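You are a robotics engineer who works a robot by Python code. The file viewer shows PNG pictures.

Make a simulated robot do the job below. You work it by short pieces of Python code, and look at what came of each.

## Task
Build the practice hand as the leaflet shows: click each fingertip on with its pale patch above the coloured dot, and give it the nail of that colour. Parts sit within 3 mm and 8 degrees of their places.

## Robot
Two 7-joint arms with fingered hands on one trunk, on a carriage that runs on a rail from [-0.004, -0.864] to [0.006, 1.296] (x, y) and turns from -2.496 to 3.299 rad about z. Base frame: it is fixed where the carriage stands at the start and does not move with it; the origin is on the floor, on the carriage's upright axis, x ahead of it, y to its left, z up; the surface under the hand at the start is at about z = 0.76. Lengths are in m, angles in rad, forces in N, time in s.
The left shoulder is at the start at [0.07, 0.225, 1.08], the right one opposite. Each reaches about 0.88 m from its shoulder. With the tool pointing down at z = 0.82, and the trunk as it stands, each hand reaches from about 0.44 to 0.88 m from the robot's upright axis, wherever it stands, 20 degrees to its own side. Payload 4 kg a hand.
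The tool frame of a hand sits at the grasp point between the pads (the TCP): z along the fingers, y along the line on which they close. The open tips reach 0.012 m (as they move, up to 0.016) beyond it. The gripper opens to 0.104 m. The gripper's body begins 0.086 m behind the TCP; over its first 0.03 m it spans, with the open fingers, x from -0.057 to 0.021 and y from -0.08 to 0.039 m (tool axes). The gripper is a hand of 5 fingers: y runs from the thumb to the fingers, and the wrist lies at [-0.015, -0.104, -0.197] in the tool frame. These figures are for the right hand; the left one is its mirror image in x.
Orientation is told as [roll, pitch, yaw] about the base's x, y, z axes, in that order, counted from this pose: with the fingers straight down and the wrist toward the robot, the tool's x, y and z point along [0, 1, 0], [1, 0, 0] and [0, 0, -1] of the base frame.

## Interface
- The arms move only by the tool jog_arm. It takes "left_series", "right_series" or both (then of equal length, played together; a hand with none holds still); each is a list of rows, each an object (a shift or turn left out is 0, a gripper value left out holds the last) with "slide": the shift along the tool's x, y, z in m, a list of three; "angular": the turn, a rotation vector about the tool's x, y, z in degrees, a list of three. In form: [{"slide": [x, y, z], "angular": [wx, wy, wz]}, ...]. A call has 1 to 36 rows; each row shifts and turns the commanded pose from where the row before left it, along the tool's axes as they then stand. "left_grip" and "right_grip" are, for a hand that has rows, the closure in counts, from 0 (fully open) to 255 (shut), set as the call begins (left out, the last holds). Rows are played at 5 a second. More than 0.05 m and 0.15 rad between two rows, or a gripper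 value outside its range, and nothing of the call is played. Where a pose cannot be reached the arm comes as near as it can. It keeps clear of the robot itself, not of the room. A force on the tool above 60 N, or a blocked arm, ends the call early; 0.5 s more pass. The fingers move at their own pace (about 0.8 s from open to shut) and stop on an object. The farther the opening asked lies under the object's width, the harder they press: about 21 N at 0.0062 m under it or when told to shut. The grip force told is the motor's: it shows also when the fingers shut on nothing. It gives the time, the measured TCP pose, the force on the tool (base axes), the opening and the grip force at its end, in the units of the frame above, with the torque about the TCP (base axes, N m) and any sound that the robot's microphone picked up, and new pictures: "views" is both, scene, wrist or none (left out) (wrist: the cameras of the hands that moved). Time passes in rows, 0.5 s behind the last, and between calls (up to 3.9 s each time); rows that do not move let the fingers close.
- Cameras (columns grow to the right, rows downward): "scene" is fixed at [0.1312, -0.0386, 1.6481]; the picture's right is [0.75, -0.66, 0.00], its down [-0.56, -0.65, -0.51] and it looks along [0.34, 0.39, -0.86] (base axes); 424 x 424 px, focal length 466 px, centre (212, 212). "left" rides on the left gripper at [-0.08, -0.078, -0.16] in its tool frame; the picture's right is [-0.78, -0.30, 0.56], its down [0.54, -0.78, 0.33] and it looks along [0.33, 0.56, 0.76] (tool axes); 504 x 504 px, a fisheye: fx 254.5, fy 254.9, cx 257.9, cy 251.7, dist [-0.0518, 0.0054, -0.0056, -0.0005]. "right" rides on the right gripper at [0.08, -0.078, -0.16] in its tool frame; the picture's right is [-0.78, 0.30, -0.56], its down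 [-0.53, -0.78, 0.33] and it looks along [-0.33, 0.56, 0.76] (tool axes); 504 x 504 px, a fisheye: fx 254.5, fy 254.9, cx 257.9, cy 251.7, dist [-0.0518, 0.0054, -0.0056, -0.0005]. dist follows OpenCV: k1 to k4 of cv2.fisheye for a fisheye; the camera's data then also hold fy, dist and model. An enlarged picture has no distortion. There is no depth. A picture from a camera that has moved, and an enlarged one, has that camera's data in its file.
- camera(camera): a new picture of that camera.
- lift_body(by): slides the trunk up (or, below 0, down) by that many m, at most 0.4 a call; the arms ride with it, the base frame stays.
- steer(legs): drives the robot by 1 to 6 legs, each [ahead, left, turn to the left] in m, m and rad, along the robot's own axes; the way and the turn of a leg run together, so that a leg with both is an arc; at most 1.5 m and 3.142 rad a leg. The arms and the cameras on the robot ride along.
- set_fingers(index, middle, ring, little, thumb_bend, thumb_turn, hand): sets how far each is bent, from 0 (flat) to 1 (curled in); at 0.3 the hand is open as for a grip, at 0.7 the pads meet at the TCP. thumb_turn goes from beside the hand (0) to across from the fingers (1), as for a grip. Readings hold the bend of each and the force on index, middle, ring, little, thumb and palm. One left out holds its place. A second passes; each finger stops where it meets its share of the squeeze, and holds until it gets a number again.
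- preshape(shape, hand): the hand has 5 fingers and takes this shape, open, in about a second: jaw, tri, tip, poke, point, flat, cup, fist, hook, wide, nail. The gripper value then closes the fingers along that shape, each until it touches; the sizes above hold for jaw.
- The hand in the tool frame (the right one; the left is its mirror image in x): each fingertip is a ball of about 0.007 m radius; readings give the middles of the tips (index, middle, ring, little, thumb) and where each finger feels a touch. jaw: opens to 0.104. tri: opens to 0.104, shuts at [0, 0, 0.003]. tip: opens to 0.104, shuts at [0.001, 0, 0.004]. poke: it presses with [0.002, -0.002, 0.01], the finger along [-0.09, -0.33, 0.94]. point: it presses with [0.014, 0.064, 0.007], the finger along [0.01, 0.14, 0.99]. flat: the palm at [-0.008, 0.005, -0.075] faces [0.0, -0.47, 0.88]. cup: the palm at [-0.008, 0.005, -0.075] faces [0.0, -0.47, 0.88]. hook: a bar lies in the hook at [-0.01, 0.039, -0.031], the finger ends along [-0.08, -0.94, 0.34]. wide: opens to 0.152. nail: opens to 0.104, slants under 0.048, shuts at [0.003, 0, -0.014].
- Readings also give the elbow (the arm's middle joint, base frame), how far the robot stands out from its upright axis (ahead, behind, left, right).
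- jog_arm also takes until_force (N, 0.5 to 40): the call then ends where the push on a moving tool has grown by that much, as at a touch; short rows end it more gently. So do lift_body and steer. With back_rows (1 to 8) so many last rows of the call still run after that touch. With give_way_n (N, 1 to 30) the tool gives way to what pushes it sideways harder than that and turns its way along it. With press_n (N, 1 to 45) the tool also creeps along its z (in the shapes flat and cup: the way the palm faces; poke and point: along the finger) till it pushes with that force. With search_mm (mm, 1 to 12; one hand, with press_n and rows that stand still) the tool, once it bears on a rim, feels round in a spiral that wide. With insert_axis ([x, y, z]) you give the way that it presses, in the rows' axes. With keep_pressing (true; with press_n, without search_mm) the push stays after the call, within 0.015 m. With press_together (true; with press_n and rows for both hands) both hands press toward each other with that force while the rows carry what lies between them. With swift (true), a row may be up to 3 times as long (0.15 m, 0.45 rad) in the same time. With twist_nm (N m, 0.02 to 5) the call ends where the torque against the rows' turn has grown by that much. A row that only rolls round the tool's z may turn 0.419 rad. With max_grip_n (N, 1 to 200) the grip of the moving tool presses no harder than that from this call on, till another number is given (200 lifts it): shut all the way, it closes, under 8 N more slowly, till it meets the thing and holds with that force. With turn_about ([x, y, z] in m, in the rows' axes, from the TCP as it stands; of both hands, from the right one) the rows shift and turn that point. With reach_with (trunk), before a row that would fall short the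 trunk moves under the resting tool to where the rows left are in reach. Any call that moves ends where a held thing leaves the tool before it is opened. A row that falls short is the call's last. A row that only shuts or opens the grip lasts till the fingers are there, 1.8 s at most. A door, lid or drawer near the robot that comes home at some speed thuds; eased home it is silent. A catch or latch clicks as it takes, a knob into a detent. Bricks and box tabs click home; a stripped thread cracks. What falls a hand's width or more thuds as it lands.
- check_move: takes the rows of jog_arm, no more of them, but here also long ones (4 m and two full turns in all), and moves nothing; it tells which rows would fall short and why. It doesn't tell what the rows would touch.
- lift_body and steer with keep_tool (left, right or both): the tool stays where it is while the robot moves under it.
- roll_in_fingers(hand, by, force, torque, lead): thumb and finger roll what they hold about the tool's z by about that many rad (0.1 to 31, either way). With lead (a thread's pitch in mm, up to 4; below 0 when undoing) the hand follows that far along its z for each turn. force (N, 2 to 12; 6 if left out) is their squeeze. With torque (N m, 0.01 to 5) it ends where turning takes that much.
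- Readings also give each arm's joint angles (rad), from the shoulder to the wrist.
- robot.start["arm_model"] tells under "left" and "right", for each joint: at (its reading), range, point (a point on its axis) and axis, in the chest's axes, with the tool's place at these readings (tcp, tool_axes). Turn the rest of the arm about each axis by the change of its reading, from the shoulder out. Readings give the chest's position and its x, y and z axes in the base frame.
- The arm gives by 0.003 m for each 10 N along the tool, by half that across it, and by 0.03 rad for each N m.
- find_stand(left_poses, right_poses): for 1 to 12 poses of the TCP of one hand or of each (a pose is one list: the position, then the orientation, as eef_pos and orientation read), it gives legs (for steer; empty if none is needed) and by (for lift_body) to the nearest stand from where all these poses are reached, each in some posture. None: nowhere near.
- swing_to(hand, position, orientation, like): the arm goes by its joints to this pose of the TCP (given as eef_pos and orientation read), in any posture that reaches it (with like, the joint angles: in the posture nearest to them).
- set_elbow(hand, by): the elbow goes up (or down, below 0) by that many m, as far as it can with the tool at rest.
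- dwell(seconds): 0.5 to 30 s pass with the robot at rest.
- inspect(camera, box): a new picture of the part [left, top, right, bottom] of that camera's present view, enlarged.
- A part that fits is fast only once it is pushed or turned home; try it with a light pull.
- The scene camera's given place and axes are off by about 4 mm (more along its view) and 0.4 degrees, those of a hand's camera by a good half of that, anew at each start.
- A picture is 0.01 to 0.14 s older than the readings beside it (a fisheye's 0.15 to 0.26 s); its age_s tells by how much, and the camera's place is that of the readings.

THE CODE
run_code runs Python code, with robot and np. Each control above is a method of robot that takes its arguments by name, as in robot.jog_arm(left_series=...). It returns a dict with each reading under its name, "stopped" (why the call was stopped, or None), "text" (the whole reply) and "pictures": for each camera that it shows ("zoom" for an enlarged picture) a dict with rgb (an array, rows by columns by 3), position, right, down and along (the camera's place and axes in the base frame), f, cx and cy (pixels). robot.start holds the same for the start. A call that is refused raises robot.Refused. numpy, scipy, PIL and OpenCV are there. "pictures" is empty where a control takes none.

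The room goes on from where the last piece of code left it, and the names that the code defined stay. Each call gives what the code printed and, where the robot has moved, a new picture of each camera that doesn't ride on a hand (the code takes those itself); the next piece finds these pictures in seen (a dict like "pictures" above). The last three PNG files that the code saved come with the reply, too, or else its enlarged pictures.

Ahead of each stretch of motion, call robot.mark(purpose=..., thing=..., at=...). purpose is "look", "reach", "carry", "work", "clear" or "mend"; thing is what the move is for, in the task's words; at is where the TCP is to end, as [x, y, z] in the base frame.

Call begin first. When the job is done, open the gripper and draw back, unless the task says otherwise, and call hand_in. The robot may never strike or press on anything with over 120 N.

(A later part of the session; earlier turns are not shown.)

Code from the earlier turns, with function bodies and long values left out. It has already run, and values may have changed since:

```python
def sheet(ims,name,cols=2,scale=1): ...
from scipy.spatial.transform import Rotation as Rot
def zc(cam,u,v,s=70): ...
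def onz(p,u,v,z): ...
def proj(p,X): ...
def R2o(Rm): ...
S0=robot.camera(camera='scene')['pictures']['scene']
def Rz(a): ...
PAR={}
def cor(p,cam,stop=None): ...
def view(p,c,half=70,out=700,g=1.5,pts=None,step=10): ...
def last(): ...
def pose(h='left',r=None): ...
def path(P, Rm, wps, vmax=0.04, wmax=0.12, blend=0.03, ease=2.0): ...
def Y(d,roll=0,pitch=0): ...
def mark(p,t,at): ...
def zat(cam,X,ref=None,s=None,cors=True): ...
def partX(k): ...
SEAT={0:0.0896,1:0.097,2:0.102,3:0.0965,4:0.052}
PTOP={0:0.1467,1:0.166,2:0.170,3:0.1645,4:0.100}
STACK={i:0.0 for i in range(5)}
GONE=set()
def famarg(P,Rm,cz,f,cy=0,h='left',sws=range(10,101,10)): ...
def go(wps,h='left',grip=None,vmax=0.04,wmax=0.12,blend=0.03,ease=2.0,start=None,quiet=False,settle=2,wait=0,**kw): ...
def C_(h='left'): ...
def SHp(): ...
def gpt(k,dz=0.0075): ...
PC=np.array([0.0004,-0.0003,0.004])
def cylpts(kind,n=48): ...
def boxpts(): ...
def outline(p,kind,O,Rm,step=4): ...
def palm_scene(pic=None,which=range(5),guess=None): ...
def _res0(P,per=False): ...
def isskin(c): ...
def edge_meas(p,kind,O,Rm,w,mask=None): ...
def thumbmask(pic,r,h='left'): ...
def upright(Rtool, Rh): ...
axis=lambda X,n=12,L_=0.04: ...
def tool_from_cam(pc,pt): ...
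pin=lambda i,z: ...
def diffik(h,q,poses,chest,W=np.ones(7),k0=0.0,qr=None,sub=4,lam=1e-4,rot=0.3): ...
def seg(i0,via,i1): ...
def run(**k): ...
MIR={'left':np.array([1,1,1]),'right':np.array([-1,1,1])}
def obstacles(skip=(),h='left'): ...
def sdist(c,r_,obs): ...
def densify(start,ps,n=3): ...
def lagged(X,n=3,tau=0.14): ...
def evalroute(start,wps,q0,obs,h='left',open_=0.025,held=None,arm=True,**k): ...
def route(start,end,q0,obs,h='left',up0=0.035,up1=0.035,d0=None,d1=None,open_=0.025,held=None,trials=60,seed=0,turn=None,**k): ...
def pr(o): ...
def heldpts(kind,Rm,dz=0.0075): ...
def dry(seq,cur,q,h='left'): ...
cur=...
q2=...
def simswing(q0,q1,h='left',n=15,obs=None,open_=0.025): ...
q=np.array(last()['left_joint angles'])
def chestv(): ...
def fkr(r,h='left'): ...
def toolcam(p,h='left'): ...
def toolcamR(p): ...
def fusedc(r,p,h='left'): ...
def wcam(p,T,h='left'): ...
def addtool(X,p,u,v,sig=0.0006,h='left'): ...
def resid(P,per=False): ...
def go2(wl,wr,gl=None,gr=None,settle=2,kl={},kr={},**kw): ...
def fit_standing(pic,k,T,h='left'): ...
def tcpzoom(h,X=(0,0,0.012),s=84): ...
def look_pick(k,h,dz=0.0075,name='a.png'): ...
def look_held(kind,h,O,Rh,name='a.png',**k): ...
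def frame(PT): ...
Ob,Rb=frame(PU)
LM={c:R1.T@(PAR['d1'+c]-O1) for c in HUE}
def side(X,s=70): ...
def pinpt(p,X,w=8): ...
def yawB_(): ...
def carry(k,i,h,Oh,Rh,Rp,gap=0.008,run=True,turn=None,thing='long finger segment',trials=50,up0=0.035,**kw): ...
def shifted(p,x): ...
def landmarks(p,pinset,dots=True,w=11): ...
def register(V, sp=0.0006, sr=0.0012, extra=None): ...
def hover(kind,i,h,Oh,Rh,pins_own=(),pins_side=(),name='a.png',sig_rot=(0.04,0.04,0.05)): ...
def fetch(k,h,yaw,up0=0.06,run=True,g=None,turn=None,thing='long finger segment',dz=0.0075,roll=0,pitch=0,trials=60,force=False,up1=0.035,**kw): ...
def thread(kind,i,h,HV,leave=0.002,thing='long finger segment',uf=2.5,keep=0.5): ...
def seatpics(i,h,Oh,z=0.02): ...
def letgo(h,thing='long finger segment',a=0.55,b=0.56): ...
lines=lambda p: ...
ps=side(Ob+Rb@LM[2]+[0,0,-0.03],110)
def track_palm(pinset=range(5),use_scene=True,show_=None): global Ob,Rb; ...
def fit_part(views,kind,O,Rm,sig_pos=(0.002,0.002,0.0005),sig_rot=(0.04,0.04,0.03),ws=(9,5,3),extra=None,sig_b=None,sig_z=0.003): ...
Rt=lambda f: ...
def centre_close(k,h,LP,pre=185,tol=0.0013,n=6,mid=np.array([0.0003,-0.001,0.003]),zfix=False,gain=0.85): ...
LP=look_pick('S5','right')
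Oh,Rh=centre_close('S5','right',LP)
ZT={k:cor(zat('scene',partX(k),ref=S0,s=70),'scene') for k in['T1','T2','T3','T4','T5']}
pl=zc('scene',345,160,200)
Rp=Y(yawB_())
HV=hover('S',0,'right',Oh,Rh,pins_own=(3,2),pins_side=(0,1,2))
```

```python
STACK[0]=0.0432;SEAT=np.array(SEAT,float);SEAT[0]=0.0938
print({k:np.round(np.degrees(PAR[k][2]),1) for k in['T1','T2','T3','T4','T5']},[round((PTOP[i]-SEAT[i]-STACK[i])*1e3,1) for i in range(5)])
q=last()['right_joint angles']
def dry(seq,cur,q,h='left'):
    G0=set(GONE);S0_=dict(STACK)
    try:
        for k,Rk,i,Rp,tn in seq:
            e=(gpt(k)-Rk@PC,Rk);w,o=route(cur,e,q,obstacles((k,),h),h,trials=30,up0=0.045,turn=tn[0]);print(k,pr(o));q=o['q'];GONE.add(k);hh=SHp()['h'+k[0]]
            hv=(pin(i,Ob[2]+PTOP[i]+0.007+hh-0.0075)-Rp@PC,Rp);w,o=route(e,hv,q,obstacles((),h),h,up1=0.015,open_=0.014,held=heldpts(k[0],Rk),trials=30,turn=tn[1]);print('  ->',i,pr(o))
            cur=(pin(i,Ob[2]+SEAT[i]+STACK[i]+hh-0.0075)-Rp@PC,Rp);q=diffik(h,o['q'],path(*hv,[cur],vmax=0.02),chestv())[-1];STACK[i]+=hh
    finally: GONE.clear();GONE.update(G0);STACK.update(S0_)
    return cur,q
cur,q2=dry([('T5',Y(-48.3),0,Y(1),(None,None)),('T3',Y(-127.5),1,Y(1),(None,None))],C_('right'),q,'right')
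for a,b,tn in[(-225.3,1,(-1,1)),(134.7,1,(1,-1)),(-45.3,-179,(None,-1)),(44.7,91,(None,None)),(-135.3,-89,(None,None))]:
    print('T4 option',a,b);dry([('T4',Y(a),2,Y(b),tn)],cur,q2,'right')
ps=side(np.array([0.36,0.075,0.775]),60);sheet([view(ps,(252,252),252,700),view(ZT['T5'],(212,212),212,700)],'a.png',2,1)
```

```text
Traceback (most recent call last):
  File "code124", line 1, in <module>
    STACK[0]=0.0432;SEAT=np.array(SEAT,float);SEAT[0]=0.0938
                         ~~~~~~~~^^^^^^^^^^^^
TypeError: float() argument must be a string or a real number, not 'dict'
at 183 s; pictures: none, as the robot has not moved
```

```python
STACK[0]=0.0432;SEAT[0]=0.0938
print({k:np.round(np.degrees(PAR[k][2]),1) for k in['T1','T2','T3','T4','T5']},[round((PTOP[i]-SEAT[i]-STACK[i])*1e3,1) for i in range(5)])
q=last()['right_joint angles']
def dry(seq,cur,q,h='left'):
    G0=set(GONE);S0_=dict(STACK)
    try:
        for k,Rk,i,Rp,tn in seq:
            e=(gpt(k)-Rk@PC,Rk);w,o=route(cur,e,q,obstacles((k,),h),h,trials=30,up0=0.045,turn=tn[0]);print(k,pr(o));q=o['q'];GONE.add(k);hh=SHp()['h'+k[0]]
            hv=(pin(i,Ob[2]+PTOP[i]+0.007+hh-0.0075)-Rp@PC,Rp);w,o=route(e,hv,q,obstacles((),h),h,up1=0.015,open_=0.014,held=heldpts(k[0],Rk),trials=30,turn=tn[1]);print('  ->',i,pr(o))
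            cur=(pin(i,Ob[2]+SEAT[i]+STACK[i]+hh-0.0075)-Rp@PC,Rp);q=diffik(h,o['q'],path(*hv,[cur],vmax=0.02),chestv())[-1];STACK[i]+=hh
    finally: GONE.clear();GONE.update(G0);STACK.update(S0_)
    return cur,q
cur,q2=dry([('T5',Y(-48.3),0,Y(1),(None,None)),('T3',Y(-127.5),1,Y(1),(None,None))],C_('right'),q,'right')
for a,b,tn in[(-225.3,1,(-1,1)),(134.7,1,(1,-1)),(-45.3,-179,(None,-1)),(44.7,91,(None,None)),(-135.3,-89,(None,None))]:
    print('T4 option',a,b);dry([('T4',Y(a),2,Y(b),tn)],cur,q2,'right')
ps=side(np.array([0.36,0.075,0.775]),60);sheet([view(ps,(252,252),252,700),view(ZT['T5'],(212,212),212,700)],'a.png',2,1)
```

```text
{'T1': np.float64(-5.3), 'T2': np.float64(54.0), 'T3': np.float64(52.4), 'T4': np.float64(-45.2), 'T5': np.float64(131.7)} [np.float64(10.6), np.float64(10.4), np.float64(10.3), np.float64(10.4), np.float64(10.0)]
T5 n 14 len 0.43 slack 1.5 hand (np.float64(5.1), 'fing0', 45, 1.0) arm (np.float64(142.3), 'otherarm') qm 0.10 err 0.000 elbow [ 0.36 -0.15  1.1 ] q [ 1.45  0.61 -2.08  2.35 -2.35  1.83 -0.44]
  -> 0 n 13 len 0.41 slack 3.0 hand (np.float64(6.5), 'pin0', 98, 13.0) arm (np.float64(147.4), 'otherarm') qm 0.10 err 0.000 elbow [0.4  0.06 1.21] q [ 1.79 -0.03 -1.61  1.8  -2.    1.63 -1.33]
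T3 n 23 len 0.34 slack 1.9 hand (np.float64(7.7), 'fing0', 45, 1.0) arm (np.float64(34.2), 'fing0') qm 0.00 err 0.000 elbow [0.4  0.08 1.09] q [ 1.43 -0.1  -1.89  1.09 -1.37  1.86  0.28]
  -> 1 n 23 len 0.37 slack 0.4 hand (np.float64(22.4), 'fing0', 2, 6.0) arm (np.float64(35.3), 'fing0') qm 0.06 err 0.000 elbow [0.39 0.08 1.26] q [ 1.93 -0.1  -1.67  1.72 -1.87  1.54 -1.32]
T4 option -225.3 1
T4 n 37 len 0.40 slack 3.0 hand (np.float64(16.4), 'pin1', 45, 0.0) arm (np.float64(80.6), 'leaflet') qm 0.00 err 0.000 elbow [ 0.4  -0.05  1.12] q [ 1.53  0.27 -2.03  1.16 -0.7   1.18  1.34]
  -> 2 n 37 len 0.41 slack 3.0 hand (np.float64(24.9), 'T3', 57, 0.0) arm (np.float64(84.8), 'leaflet') qm 0.05 err 0.000 elbow [0.37 0.11 1.28] q [ 2.01 -0.18 -1.72  1.63 -1.78  1.46 -1.32]
T4 option 134.7 1
T4 n 23 len 0.36 slack 3.0 hand (np.float64(16.4), 'pin1', 45, 0.0) arm (np.float64(133.3), 'otherarm') qm 0.00 err 0.220 elbow [ 0.38 -0.1   1.17] q [ 1.68  0.45 -1.75  2.24 -1.99  0.85 -2.93]
  -> 2 n 24 len 0.40 slack 3.0 hand (np.float64(24.9), 'T3', 57, 0.0) arm (np.float64(117.6), 'otherarm') qm 0.07 err 0.211 elbow [0.35 0.12 1.31] q [ 2.13 -0.2  -1.82  1.63 -1.68  1.34 -1.3 ]
T4 option -45.3 -179
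T4 n 13 len 0.38 slack 2.9 hand (np.float64(18.0), 'T3', 45, 12.5) arm (np.float64(55.6), 'fing0') qm 0.30 err 0.000 elbow [0.41 0.   1.13] q [ 1.57  0.13 -2.04  1.66 -2.07  1.58 -0.71]
  -> 2 n 24 len 0.40 slack 3.0 hand (np.float64(6.5), 'pin2', 98, 24.0) arm (np.float64(59.3), 'fing0') qm 0.00 err 0.010 elbow [0.38 0.18 1.16] q [ 1.61 -0.39 -1.32  0.69 -1.12  2.01  1.25]
T4 option 44.7 91
T4 n 12 len 0.36 slack 3.0 hand (np.float64(16.4), 'pin1', 45, 0.0) arm (np.float64(132.4), 'otherarm') qm 0.30 err 0.000 elbow [ 0.37 -0.13  1.13] q [ 1.57  0.55 -2.06  1.83 -2.28  0.61 -2.21]
  -> 2 n 13 len 0.40 slack 3.0 hand (np.float64(6.5), 'pin2', 98, 13.0) arm (np.float64(180.7), 'T5') qm 0.01 err 0.288 elbow [ 0.3  -0.1   1.36] q [ 2.37  0.44 -2.36  1.67 -0.98  0.33 -2.99]
T4 option -135.3 -89
T4 n 24 len 0.39 slack 3.0 hand (np.float64(16.4), 'pin1', 45, 0.0) arm (np.float64(96.1), 'leaflet') qm 0.00 err 0.000 elbow [0.41 0.07 1.09] q [ 1.45 -0.05 -1.93  0.94 -1.32  1.85  0.21]
  -> 2 n 13 len 0.40 slack 3.0 hand (np.float64(6.5), 'pin2', 98, 13.0) arm (np.float64(101.0), 'leaflet') qm 0.00 err 0.036 elbow [0.36 0.17 1.25] q [ 1.92 -0.38 -1.73  1.12 -1.25  2.   -0.17]
at 183 s; pictures: a.png
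```

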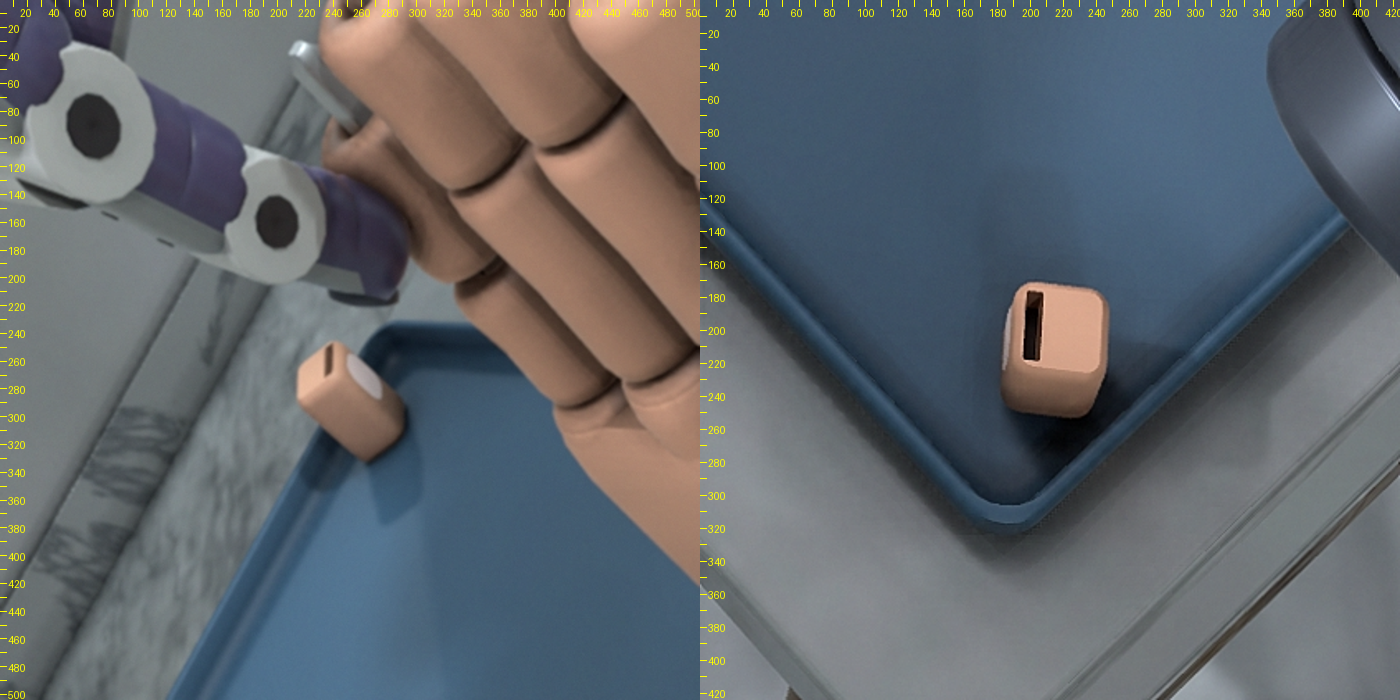

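```python
for z in(0.768,0.771,0.774,0.777,0.78):
    print(z,[np.round(onz(ps,*uv,z)[:2],4).tolist() for uv in[(143,470),(190,378),(300,233),(335,234)]],[np.round(onz(ZT['T5'],*uv,z)[:2],4).tolist() for uv in[(240,277),(340,178),(130,260),(40,165)]])
```

```text
0.768 [[0.4496, 0.0441], [0.4061, 0.0411], [0.336, 0.0632], [0.3359, 0.0887]] [[0.3654, 0.056], [0.4105, 0.0567], [0.3439, 0.082], [0.3435, 0.1217]]
0.771 [[0.4508, 0.0504], [0.4078, 0.0473], [0.3383, 0.0693], [0.3383, 0.0945]] [[0.3646, 0.0557], [0.4096, 0.0564], [0.3432, 0.0816], [0.3427, 0.1212]]
0.774 [[0.452, 0.0566], [0.4094, 0.0536], [0.3406, 0.0753], [0.3406, 0.1003]] [[0.3638, 0.0554], [0.4086, 0.0561], [0.3424, 0.0812], [0.342, 0.1206]]
0.777 [[0.4532, 0.0628], [0.411, 0.0598], [0.343, 0.0814], [0.3429, 0.106]] [[0.3631, 0.055], [0.4077, 0.0558], [0.3417, 0.0808], [0.3413, 0.1201]]
0.78 [[0.4544, 0.0691], [0.4126, 0.0661], [0.3453, 0.0874], [0.3452, 0.1118]] [[0.3623, 0.0547], [0.4067, 0.0554], [0.341, 0.0804], [0.3406, 0.1195]]
at 183 s; pictures: none, as the robot has not moved
```

```python
DZT=0.0063
def fetch2(k,h,yaw,above=0.012,up0=0.045,run=True,g=None,turn=None,thing='fingertip',dz=DZT,roll=0,pitch=0,trials=60,force=False,wmax=0.12,up1=0.025,**kw):
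    Rg=Y(yaw,roll,pitch);Pg=gpt(k,dz)-Rg@PC
    w,o=route(C_(h),(Pg+[0,0,above],Rg),last()[h+'_joint angles'],obstacles((k,),h),h,up0=up0,up1=up1,turn=turn,trials=trials,vmax=0.04,wmax=wmax,ease=3);print(pr(o),np.round([x[0] for x in w],3).tolist())
    if run:
        assert force or (o['slack']>-0.004 and o['arm'][0]>25 and o['err']<0.002)
        mark('reach',thing,Pg);return go(w,h,grip=g,vmax=0.04,wmax=wmax,ease=3,**kw)
    return w
r=fetch2('T5','right',-48.3,g=168,wait=2)
LP=look_pick('T5','right',dz=DZT)
```

```text
n 14 len 0.42 slack 1.3 hand (np.float64(6.6), 'fing0', 45, 1.5) arm (np.float64(142.3), 'otherarm') qm 0.10 err 0.000 elbow [ 0.36 -0.15  1.1 ] q [ 1.47  0.62 -2.06  2.38 -2.31  1.85 -0.45] [[0.45, 0.39, 0.989], [0.41, 0.232, 0.907], [0.371, 0.073, 0.826], [0.371, 0.073, 0.801]]
t 186.9 stop None pos [0.3733, 0.0723, 0.7986] ori [0.003, -0.001, -0.843] F [0.0, 0.3, -0.2] T [0.02, -0.04, 0.04] w 0.0362 0.0
  ff [0.0, 0.0, 0.0, 0.0, 0.0, 0.0] bend [0.55, 0.93, 0.95, 0.96, 0.55, 1.0] q [1.616, 0.559, -2.215, 2.374, -2.257, 1.728, -0.356] elbow [0.3676, -0.1365, 1.1426] chest 1.1406
  tips [[0.0004, 0.0247, 0.004], [-0.0097, -0.0042, -0.047], [-0.0247, -0.0073, -0.0542], [-0.0361, -0.0081, -0.0626], [0.0001, -0.0262, 0.0022]]
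   right_mean force [0.07, -0.15, -0.1]
  err mm [ 2.38 -1.1  -2.49] deg [ 0.07 -0.17 -0.  ]
T5 world [0.3715 0.0753 0.7644] vs map [0.5 1.4] (coarse [-0. -0. -0.] ) grasp pt in tool [ 0.0014 -0.0037  0.0139] tips mid [ 0.0003 -0.0008  0.0031] yaw 131.6903879323235
at 187 s; pictures: scene, a.png
```

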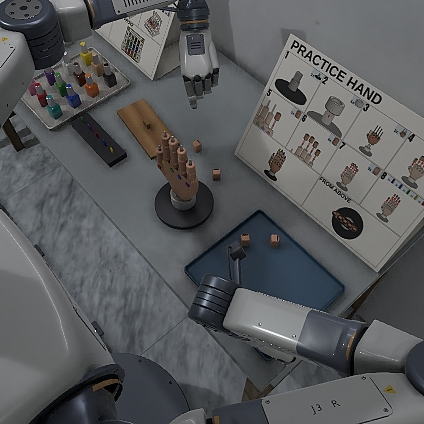

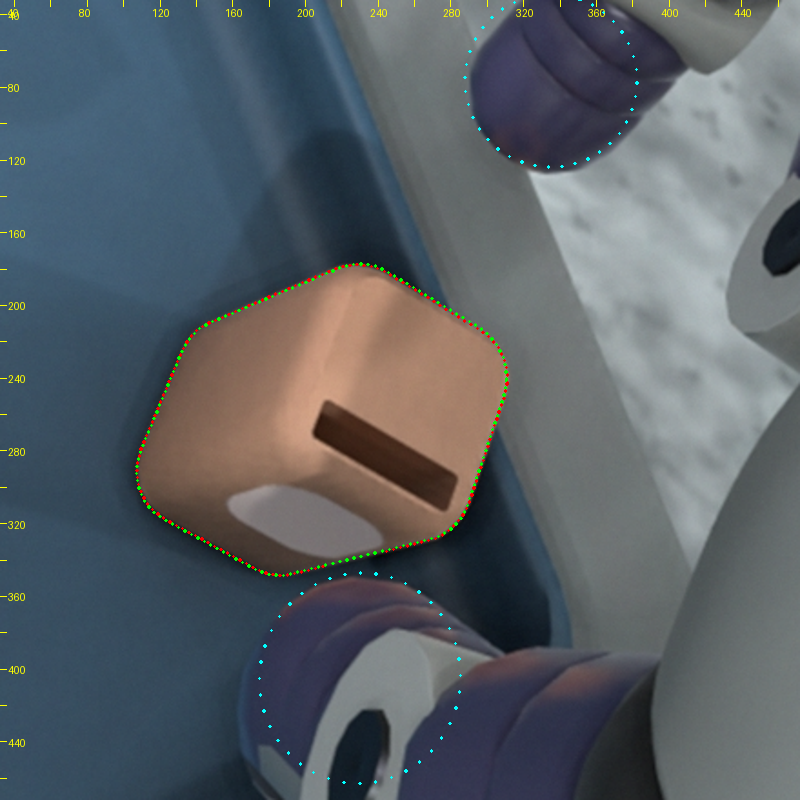

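```python
pw=wcam(LP['pic'],LP['T'],'right');hT=SHp()['hT']
print('slot corners in part frame',[np.round((LP['Ro'].T@(onz(pw,*uv,LP['O'][2]+hT)-LP['O']))[:2]*1e3,2).tolist() for uv in[(211.5,251.5),(203.5,272),(277,314.5),(284,294)]])
def descend_pick(k,h,LP,pre=180,mid=np.array([0.0003,-0.001,0.0037]),keep=0.5,dz=DZT,fixyaw=True,**kw):
    Cc=C_(h);T=LP['T'];e=LP['gt']-mid*MIR[h];er=pose(h)[0]-Cc[0];Rn=Cc[1]
    if fixyaw:
        a=T[1].T@LP['Ro'][:,0];ang=np.arctan2(a[0],-a[1]);ang=(ang+np.pi/4)%(np.pi/2)-np.pi/4
        print('yaw error deg',round(np.degrees(ang),1))
        if abs(ang)>0.025: Rn=Rn@Rot.from_rotvec([0,0,ang]).as_matrix()
    go([(Cc[0]+T[1]@e+(1-keep)*er,Rn)],h,grip=pre,vmax=0.006,ease=0.01,blend=0,settle=1,**kw)
    return look_pick(k,h,dz=dz)
LP=descend_pick('T5','right',LP,until_force=3)
```

```text
slot corners in part frame [[3.57, -6.19], [6.67, -6.23], [6.73, 6.34], [3.63, 6.35]]
yaw error deg 0.0
t 187.8 stop None pos [0.3716, 0.0744, 0.7883] ori [0.003, -0.001, -0.843] F [-1.0, -0.3, -0.2] T [0.0, 0.01, 0.03] w 0.0317 0.0
  ff [0.0, 0.1, 0.1, 0.0, 0.1, 0.0] bend [0.6, 0.94, 0.95, 0.96, 0.58, 1.0] q [1.59, 0.538, -2.224, 2.349, -2.276, 1.723, -0.344] elbow [0.3696, -0.1309, 1.1343] chest 1.1406
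  tips [[0.001, 0.0204, 0.0027], [-0.0095, -0.0036, -0.0479], [-0.0248, -0.0066, -0.0557], [-0.0373, -0.0084, -0.0624], [0.0002, -0.0205, 0.0016]]
  err mm [-0.   -1.64 -1.4 ] deg [ 0.07 -0.17 -0.  ]
T5 world [0.3706 0.0748 0.7643] vs map [-0.4  0.9] (coarse [-0. -0.  0.] ) grasp pt in tool [-0.0015 -0.0014  0.0031] tips mid [ 0.0006 -0.      0.0022] yaw 131.76781101705905
at 188 s; pictures: scene, a.png
```

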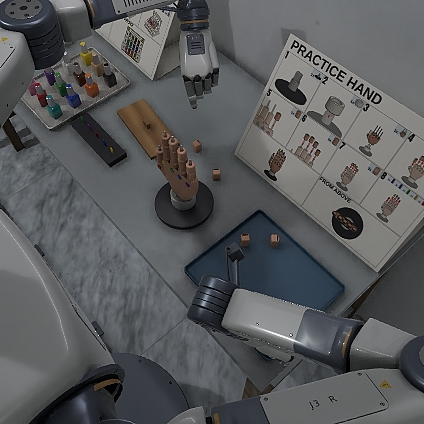

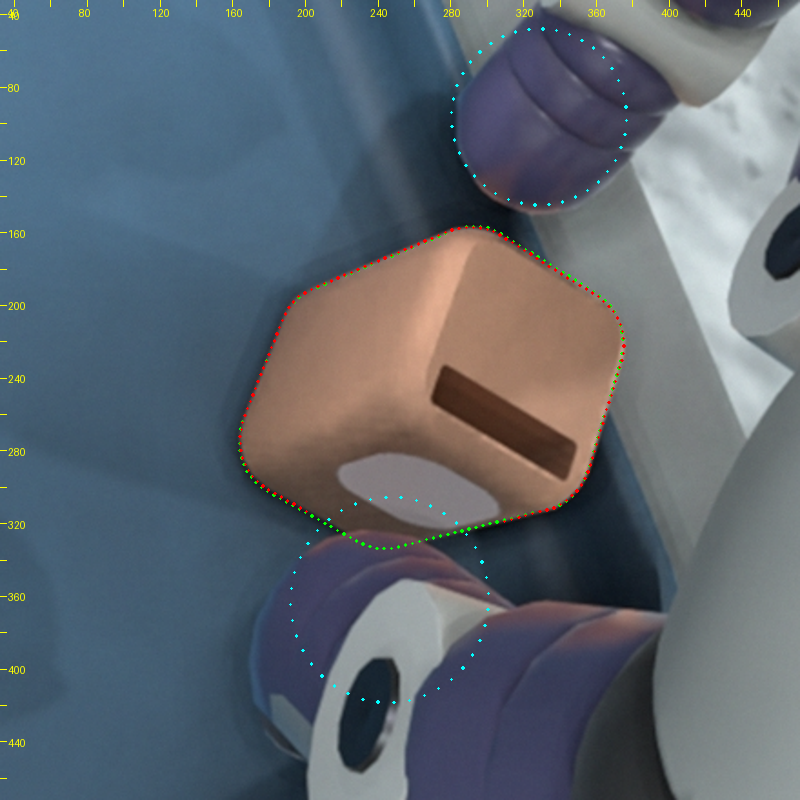

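```python
LP=look_pick('T5','right',dz=DZT)
Oh,Rh=centre_close('T5','right',LP,pre=190,tol=0.0012,n=10,mid=np.array([0.0003,-0.0012,0.003]),gain=0.7)
print('patch dir in tool',Rh[:,0],'axis',Rh[:,2])
track_palm()
```

```text
T5 world [0.3706 0.0748 0.7643] vs map [-0.4  0.9] (coarse [-0.1 -0.   0. ] ) grasp pt in tool [-0.0015 -0.0014  0.0031] tips mid [ 0.0006 -0.      0.0022] yaw 131.90226029091707
T5 world [0.3708 0.0748 0.7644] vs map [-0.3  0.9] (coarse [ 0.2 -0.2  0. ] ) grasp pt in tool [-0.0013 -0.0013  0.0044] tips mid [ 0.0003 -0.0003  0.0027] yaw 131.37597701930594
t 190.4 stop None pos [0.3717, 0.0743, 0.7886] ori [0.003, -0.001, -0.843] F [0.2, 0.0, 0.0] T [0.03, 0.01, -0.01] w 0.0132 10.2
  ff [8.4, 0.1, 0.1, 0.0, 8.5, 0.1] bend [0.66, 0.96, 0.98, 1.0, 0.65, 1.0] q [1.59, 0.538, -2.224, 2.351, -2.276, 1.723, -0.346] elbow [0.373, -0.1288, 1.135] chest 1.1406
  tips [[0.0009, 0.0116, 0.0041], [-0.009, -0.0034, -0.053], [-0.0248, -0.0076, -0.0593], [-0.0359, -0.008, -0.0669], [-0.0005, -0.0147, 0.0028]]
   right_mean force [-0.15, 0.08, 0.07]
   right_touch [[0.001, 0.0088, 0.0041], None, None, None, [-0.0003, -0.0085, 0.0032]]
held [-0.0012 -0.002   0.0239] moved [ 0.2 -0.7 -0.1] turn [-0.7  0.1 -1.2] sd [0.0003 0.0003 0.0005 0.0075 0.0097 0.0119]
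patch dir in tool [-0.0146 -0.9998  0.013 ] axis [ 0.0006 -0.013  -0.9999]
palm moved [-0.02 -0.05] [ 0.01  0.   -0.09] pins [[-0.1, -0.1], [-0.0, -0.1], [0.0, -0.1], [0.1, -0.1], [0.1, -0.1]] yaw 0.96
  res [{0: [-0.5, 0.1], 1: [-0.3, 0.4], 2: [0.5, 0.0], 3: [0.3, -0.1], 4: [-0.9, 0.9], 'pur': [0.2, 0.0], 'blu': [0.2, 0.1], 'grn': [-0.4, -0.0], 'yel': [0.0, 0.1], 'red': [-0.0, -0.6]}, {0: [-0.3, 1.0], 1: [-0.3, 0.4], 2: [0.4, 0.2], 3: [1.1, -0.1]}, {4: [2.3, 1.1]}]
at 190 s; pictures: scene, a.png, b.png
```

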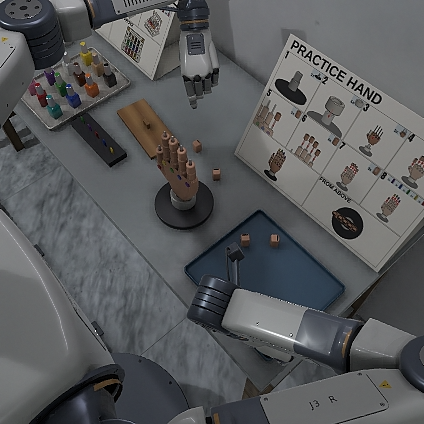

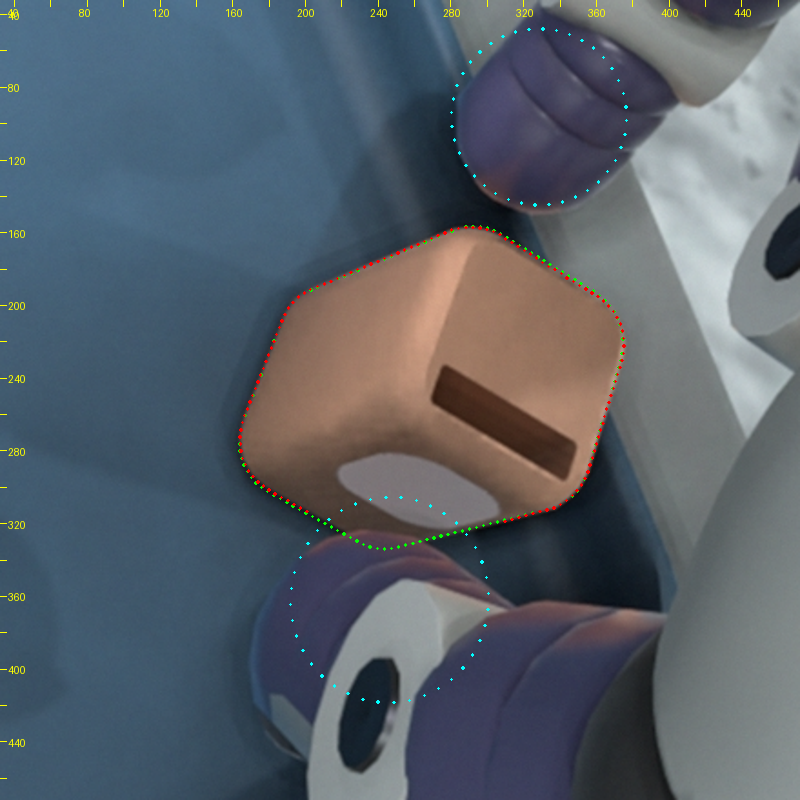

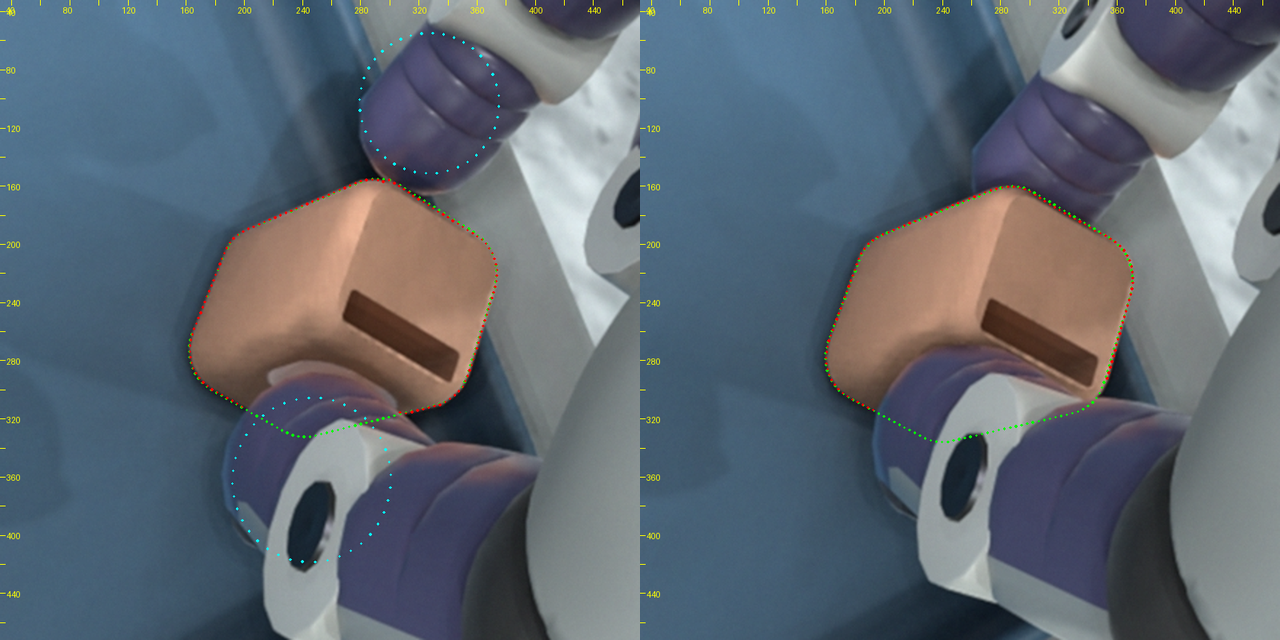

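```python
Rp=Rb@Rz(np.pi)@Rh.T;print(np.degrees(R2o(Rp)))
r=carry('T5',0,'right',Oh,Rh,Rp,gap=0.007,thing='fingertip')
HV=hover('T',0,'right',Oh,Rh,pins_own=(3,2),pins_side=(0,1,2))
```

```text
[0.0331 0.5739 0.1232]
n 16 len 0.41 slack 3.0 hand (np.float64(6.5), 'pin0', 98, 16.0) arm (np.float64(147.2), 'otherarm') qm 0.10 err 0.000 elbow [0.39 0.06 1.25] q [ 1.89 -0.04 -1.69  1.79 -1.9   1.53 -1.29] [[0.371, 0.076, 0.825], [0.41, 0.233, 0.917], [0.449, 0.391, 1.009], [0.449, 0.391, 0.991]]
t 194.2 stop None pos [0.4483, 0.3914, 0.9925] ori [-0.001, 0.008, -0.001] F [0.1, 0.0, -0.1] T [0.01, 0.0, -0.01] w 0.0123 10.4
  ff [8.8, 0.1, 0.1, 0.0, 8.8, 0.1] bend [0.65, 1.0, 1.0, 1.0, 0.65, 1.0] q [1.847, -0.033, -1.649, 1.792, -1.937, 1.588, -1.307] elbow [0.3947, 0.0615, 1.2318] chest 1.1403
  tips [[0.0013, 0.0132, 0.0042], [-0.0081, -0.0019, -0.0587], [-0.0251, -0.0038, -0.0649], [-0.0368, -0.0044, -0.0712], [0.0017, -0.0134, 0.0032]]
   right_mean force [-0.03, 0.34, -0.12]
   right_touch [[0.0019, 0.0081, 0.0051], None, None, None, [0.0015, -0.0089, 0.0024]]
  err mm [-0.69  0.19  1.57] deg [-0.09 -0.12 -0.18]
own reg [3, 2, 'pur', 'blu', 'grn'] [ 0.8  1.6  0.   0.5 -0.7 -1.3  0.1 -1.4 -0.2 -0.8] [ 0.7 -1.2 -0.3] side reg [0, 1, 2] [ 0.6  2.  -0.4  0.1 -0.3 -1.6] [ 0.2 -0.1  0.4]
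size bias mm [0.15 0.02] own z -1.2
bottom - pin top mm [ 1.51 -1.09  7.69] tilt deg (top toward x,y) [-1.5  0.6] yaw 178.9 n [99, 63] sd [ 0.1  0.1  0.1  8.9  8.5 12.8] vs prior [ 0.8  0.3 -0.1]
at 194 s; pictures: scene, a.png
```

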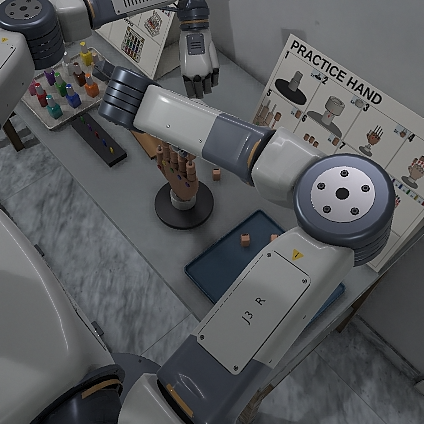

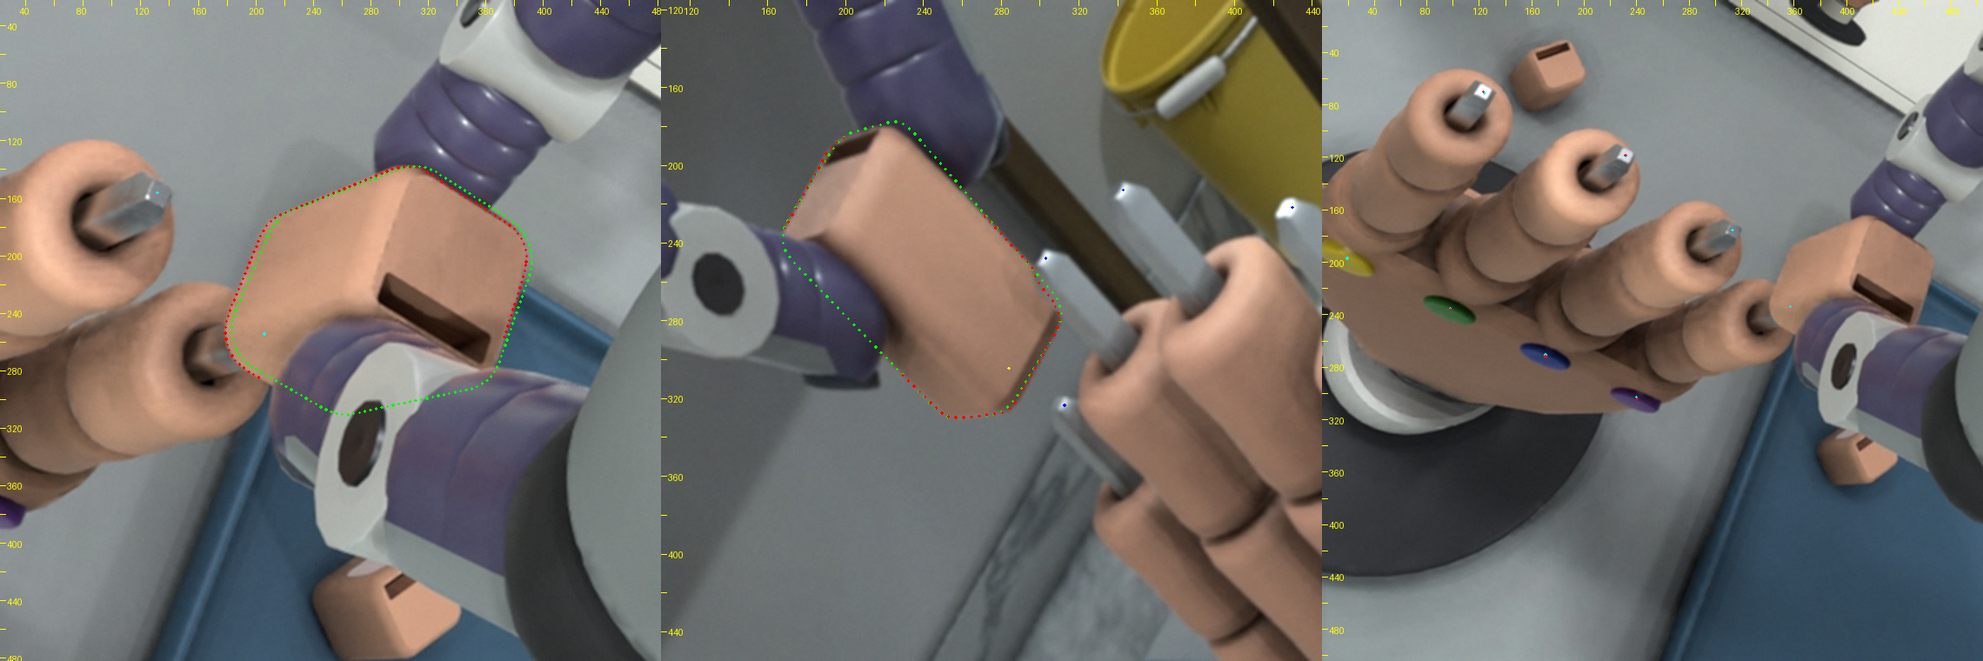

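```python
def align(h,HV,X,Rdes,keep=0.6,rot=True,minrot=0.012,**kw):
    Cc=C_(h);Pm=pose(h)[0];er=Pm-Cc[0];v=Rot.from_matrix(Rdes@HV['Rw'].T).as_rotvec()*rot
    v=np.where(abs(v)>minrot,v,0);D=Rot.from_rotvec(v).as_matrix();T=HV['T']
    Pn=X+D@(T[0]-HV['Ow']);sh=Pn-T[0];print('shift',np.round(sh*1e3,2),'turn',np.round(np.degrees(v),1),'err',np.round(er*1e3,1))
    return go([(Cc[0]+sh+(1-keep)*er,D@Cc[1])],h,vmax=0.004,wmax=0.03,blend=0,ease=0.01,settle=2,**kw)
mark('work','fingertip',pose('right')[0]-[0,0,0.018])
r=align('right',HV,Ob+Rb@LM[0]+[0,0,0.0025],Rb@Rz(np.pi))
HV=hover('T',0,'right',HV['Oh'],HV['Rh'],pins_own=(3,2),pins_side=(0,1,2))
```

```text
shift [-0.98  1.15 -5.23] turn [0.  1.3 2.1] err [-0.7  0.2  1.6]
t 195.1 stop None pos [0.4482, 0.3917, 0.9866] ori [0.0, 0.03, 0.04] F [0.2, -0.1, 0.2] T [-0.06, 0.01, -0.02] w 0.0123 9.5
  ff [8.9, 0.1, 0.0, 0.0, 8.8, 0.0] bend [0.65, 1.0, 1.0, 1.0, 0.65, 1.0] q [1.834, -0.024, -1.649, 1.789, -1.934, 1.559, -1.351] elbow [0.3963, 0.0593, 1.2262] chest 1.1402
  tips [[0.0013, 0.0132, 0.0042], [-0.0081, -0.0019, -0.0587], [-0.0251, -0.0038, -0.0649], [-0.0368, -0.0044, -0.0712], [0.0017, -0.0134, 0.0032]]
   right_mean force [0.33, -0.21, 0.23]
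   right_touch [[0.0015, 0.0079, 0.0036], None, None, None, [0.002, -0.0091, 0.0028]]
  err mm [ 0.47 -0.73  0.27] deg [-0.05 -0.21  0.07]
own reg [3, 2, 'pur', 'blu', 'grn'] [ 0.4  0.9  0.4  0.2 -0.7 -1.1  0.2 -1.2 -0.8 -1.1] [ 1.2 -0.3 -0.1] side reg [1, 2] [-0.   0.9 -0.1 -0.7] [ 0.3 -0.2  0.2]
size bias mm [0.14 0.02] own z -1.06
bottom - pin top mm [0.46 0.69 3.  ] tilt deg (top toward x,y) [-0.4  0.9] yaw -178.8 n [97, 43] sd [ 0.1  0.1  0.1  8.4  9.4 11.5] vs prior [-0.3  0.3  0.6]
at 195 s; pictures: scene, a.png
```

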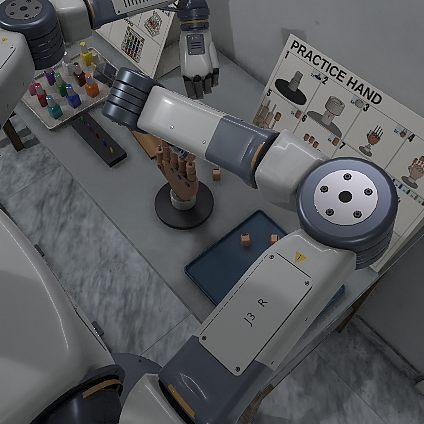

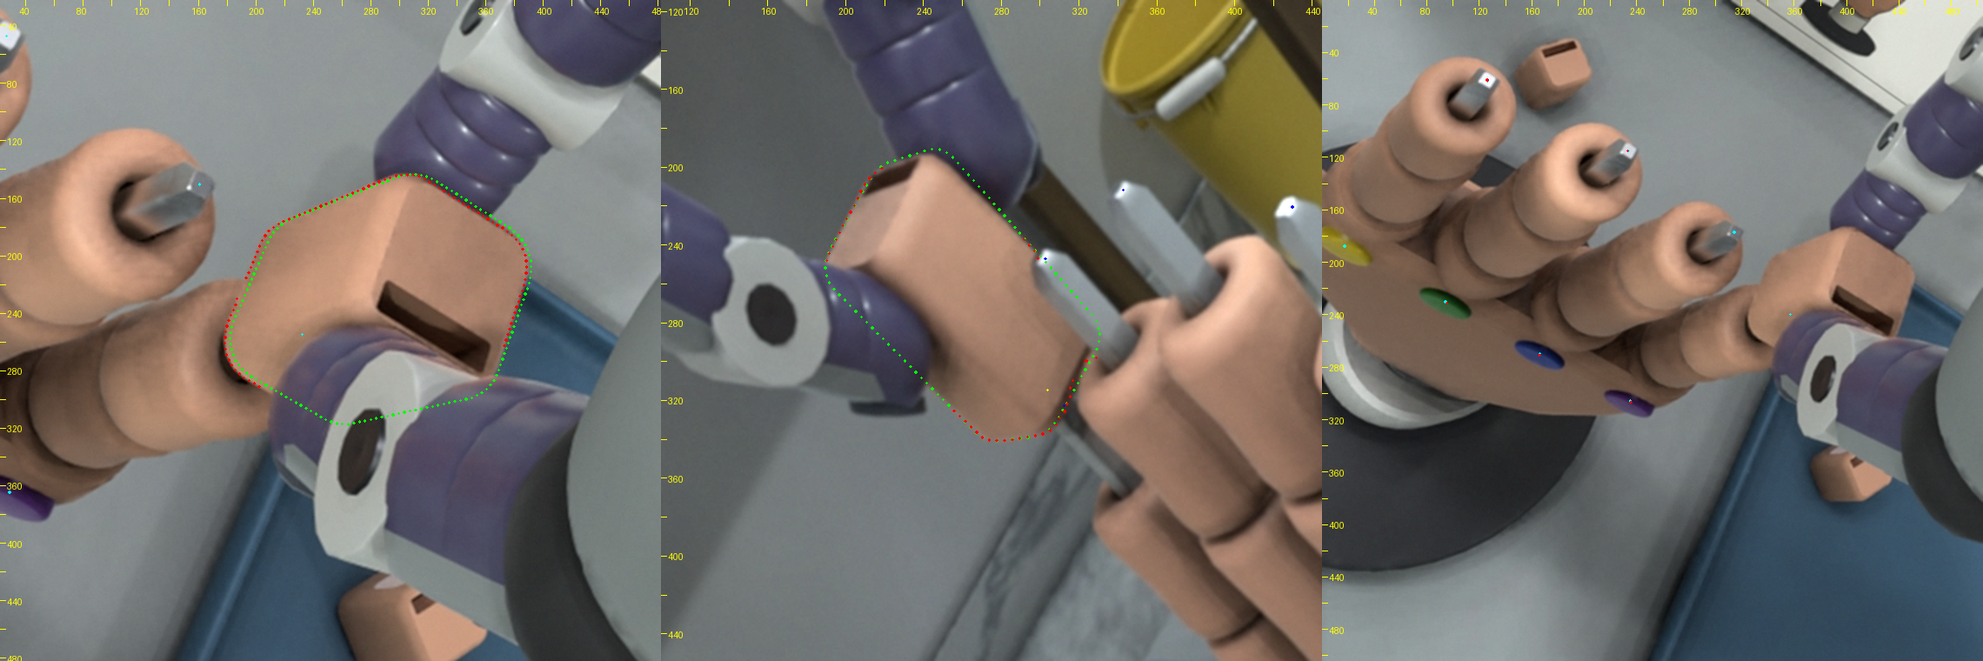

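```python
def insert(i,h,HV,uf=5,extra=0.002,v=0.002,gain=0.8):
    Cc=C_(h);d=HV['d'];Pm=pose(h)[0];P1=Cc[0]+[-gain*d[0],-gain*d[1],-0.001];dep=d[2]+PTOP[i]-SEAT[i]-STACK[i];zs=Pm[2]-dep
    r=go([(P1,Cc[1]),(np.r_[P1[:2],Cc[0][2]-dep-extra],Cc[1])],h,vmax=v,blend=0,ease=0.01,settle=0,until_force=uf)
    print('seat tcp z',round(zs,4),'above seat mm',round((pose(h)[0][2]-zs)*1e3,1),[l for l in r['text'].split('\n') if 'sound' in l or 'click' in l]);return zs
zs=insert(0,'right',HV)
seatpics(0,'right',Oh,0.012)
```

```text
t 197.2 stop stopped in row 8 (right hand): the force on the tool changed by as much as was asked; the commanded pose now lies on the row's line, as far along as the tool got pos [0.4486, 0.3908, 0.9782] ori [0.0, 0.03, 0.039] F [-0.6, 0.2, 1.8] T [-0.02, 0.01, 0.03] w 0.0143 10.2
  ff [9.2, 0.0, 0.1, 0.0, 9.2, 0.0] bend [0.65, 1.0, 1.0, 1.0, 0.64, 1.0] q [1.822, -0.026, -1.667, 1.794, -1.951, 1.548, -1.339] elbow [0.4007, 0.0584, 1.2213] chest 1.1402
  tips [[0.0013, 0.0132, 0.0042], [-0.0081, -0.0019, -0.0587], [-0.0251, -0.0038, -0.0649], [-0.0368, -0.0044, -0.0712], [0.0013, -0.0146, 0.0027]]
   right_touch [[0.0012, 0.0084, 0.0037], None, None, None, [0.0015, -0.0095, 0.0015]]
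  err mm [ 1.24 -1.07  7.46] deg [-0.05 -0.21  0.01]
seat tcp z 0.973 above seat mm 5.2 []
at 197 s; pictures: scene, a.png
```

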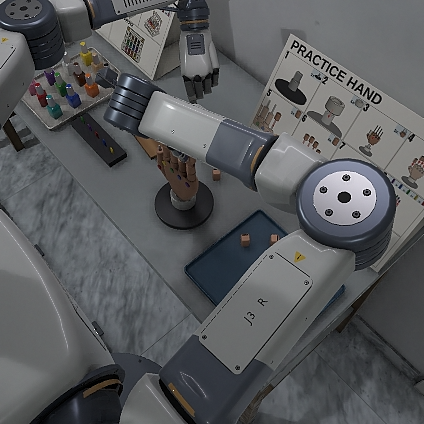

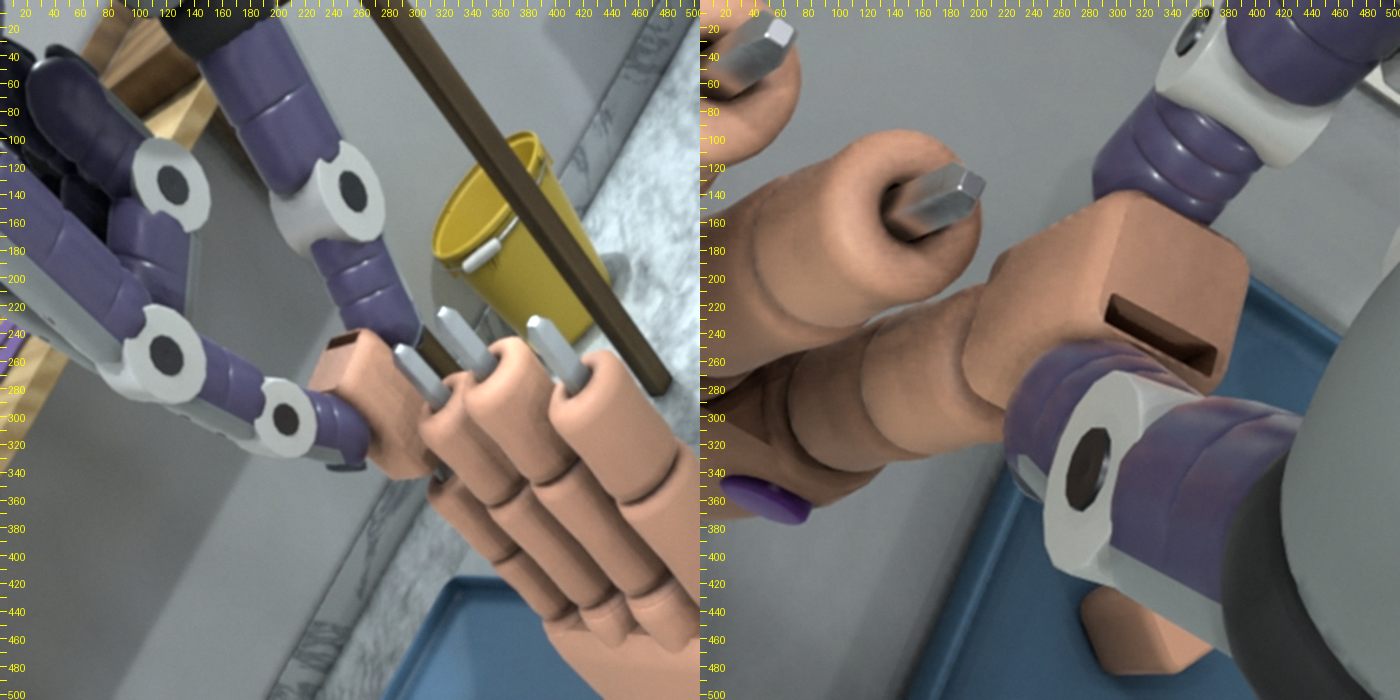

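```python
HV2=hover('T',0,'right',HV['Oh'],HV['Rh'],pins_own=(3,2),pins_side=(1,2))
```

```text
own reg [3, 2, 'pur', 'blu', 'grn'] [-0.3  2.9  5.5  0.  -0.6 -1.7  0.2 -1.1  0.1 -0.2] [ 0.8  0.3 -0.2] side reg [1, 2] [-0.3  1.5  0.3 -1. ] [ 0.3 -0.1  0.1]
size bias mm [0.11 0.1 ] own z -0.21
bottom - pin top mm [ 0.11 -0.38 -5.56] tilt deg (top toward x,y) [1.2 3.1] yaw -176.5 n [101, 38] sd [ 0.2  0.1  0.1  8.4 12.2 12.2] vs prior [-0.5 -1.4  0.4]
at 197 s; pictures: a.png
```

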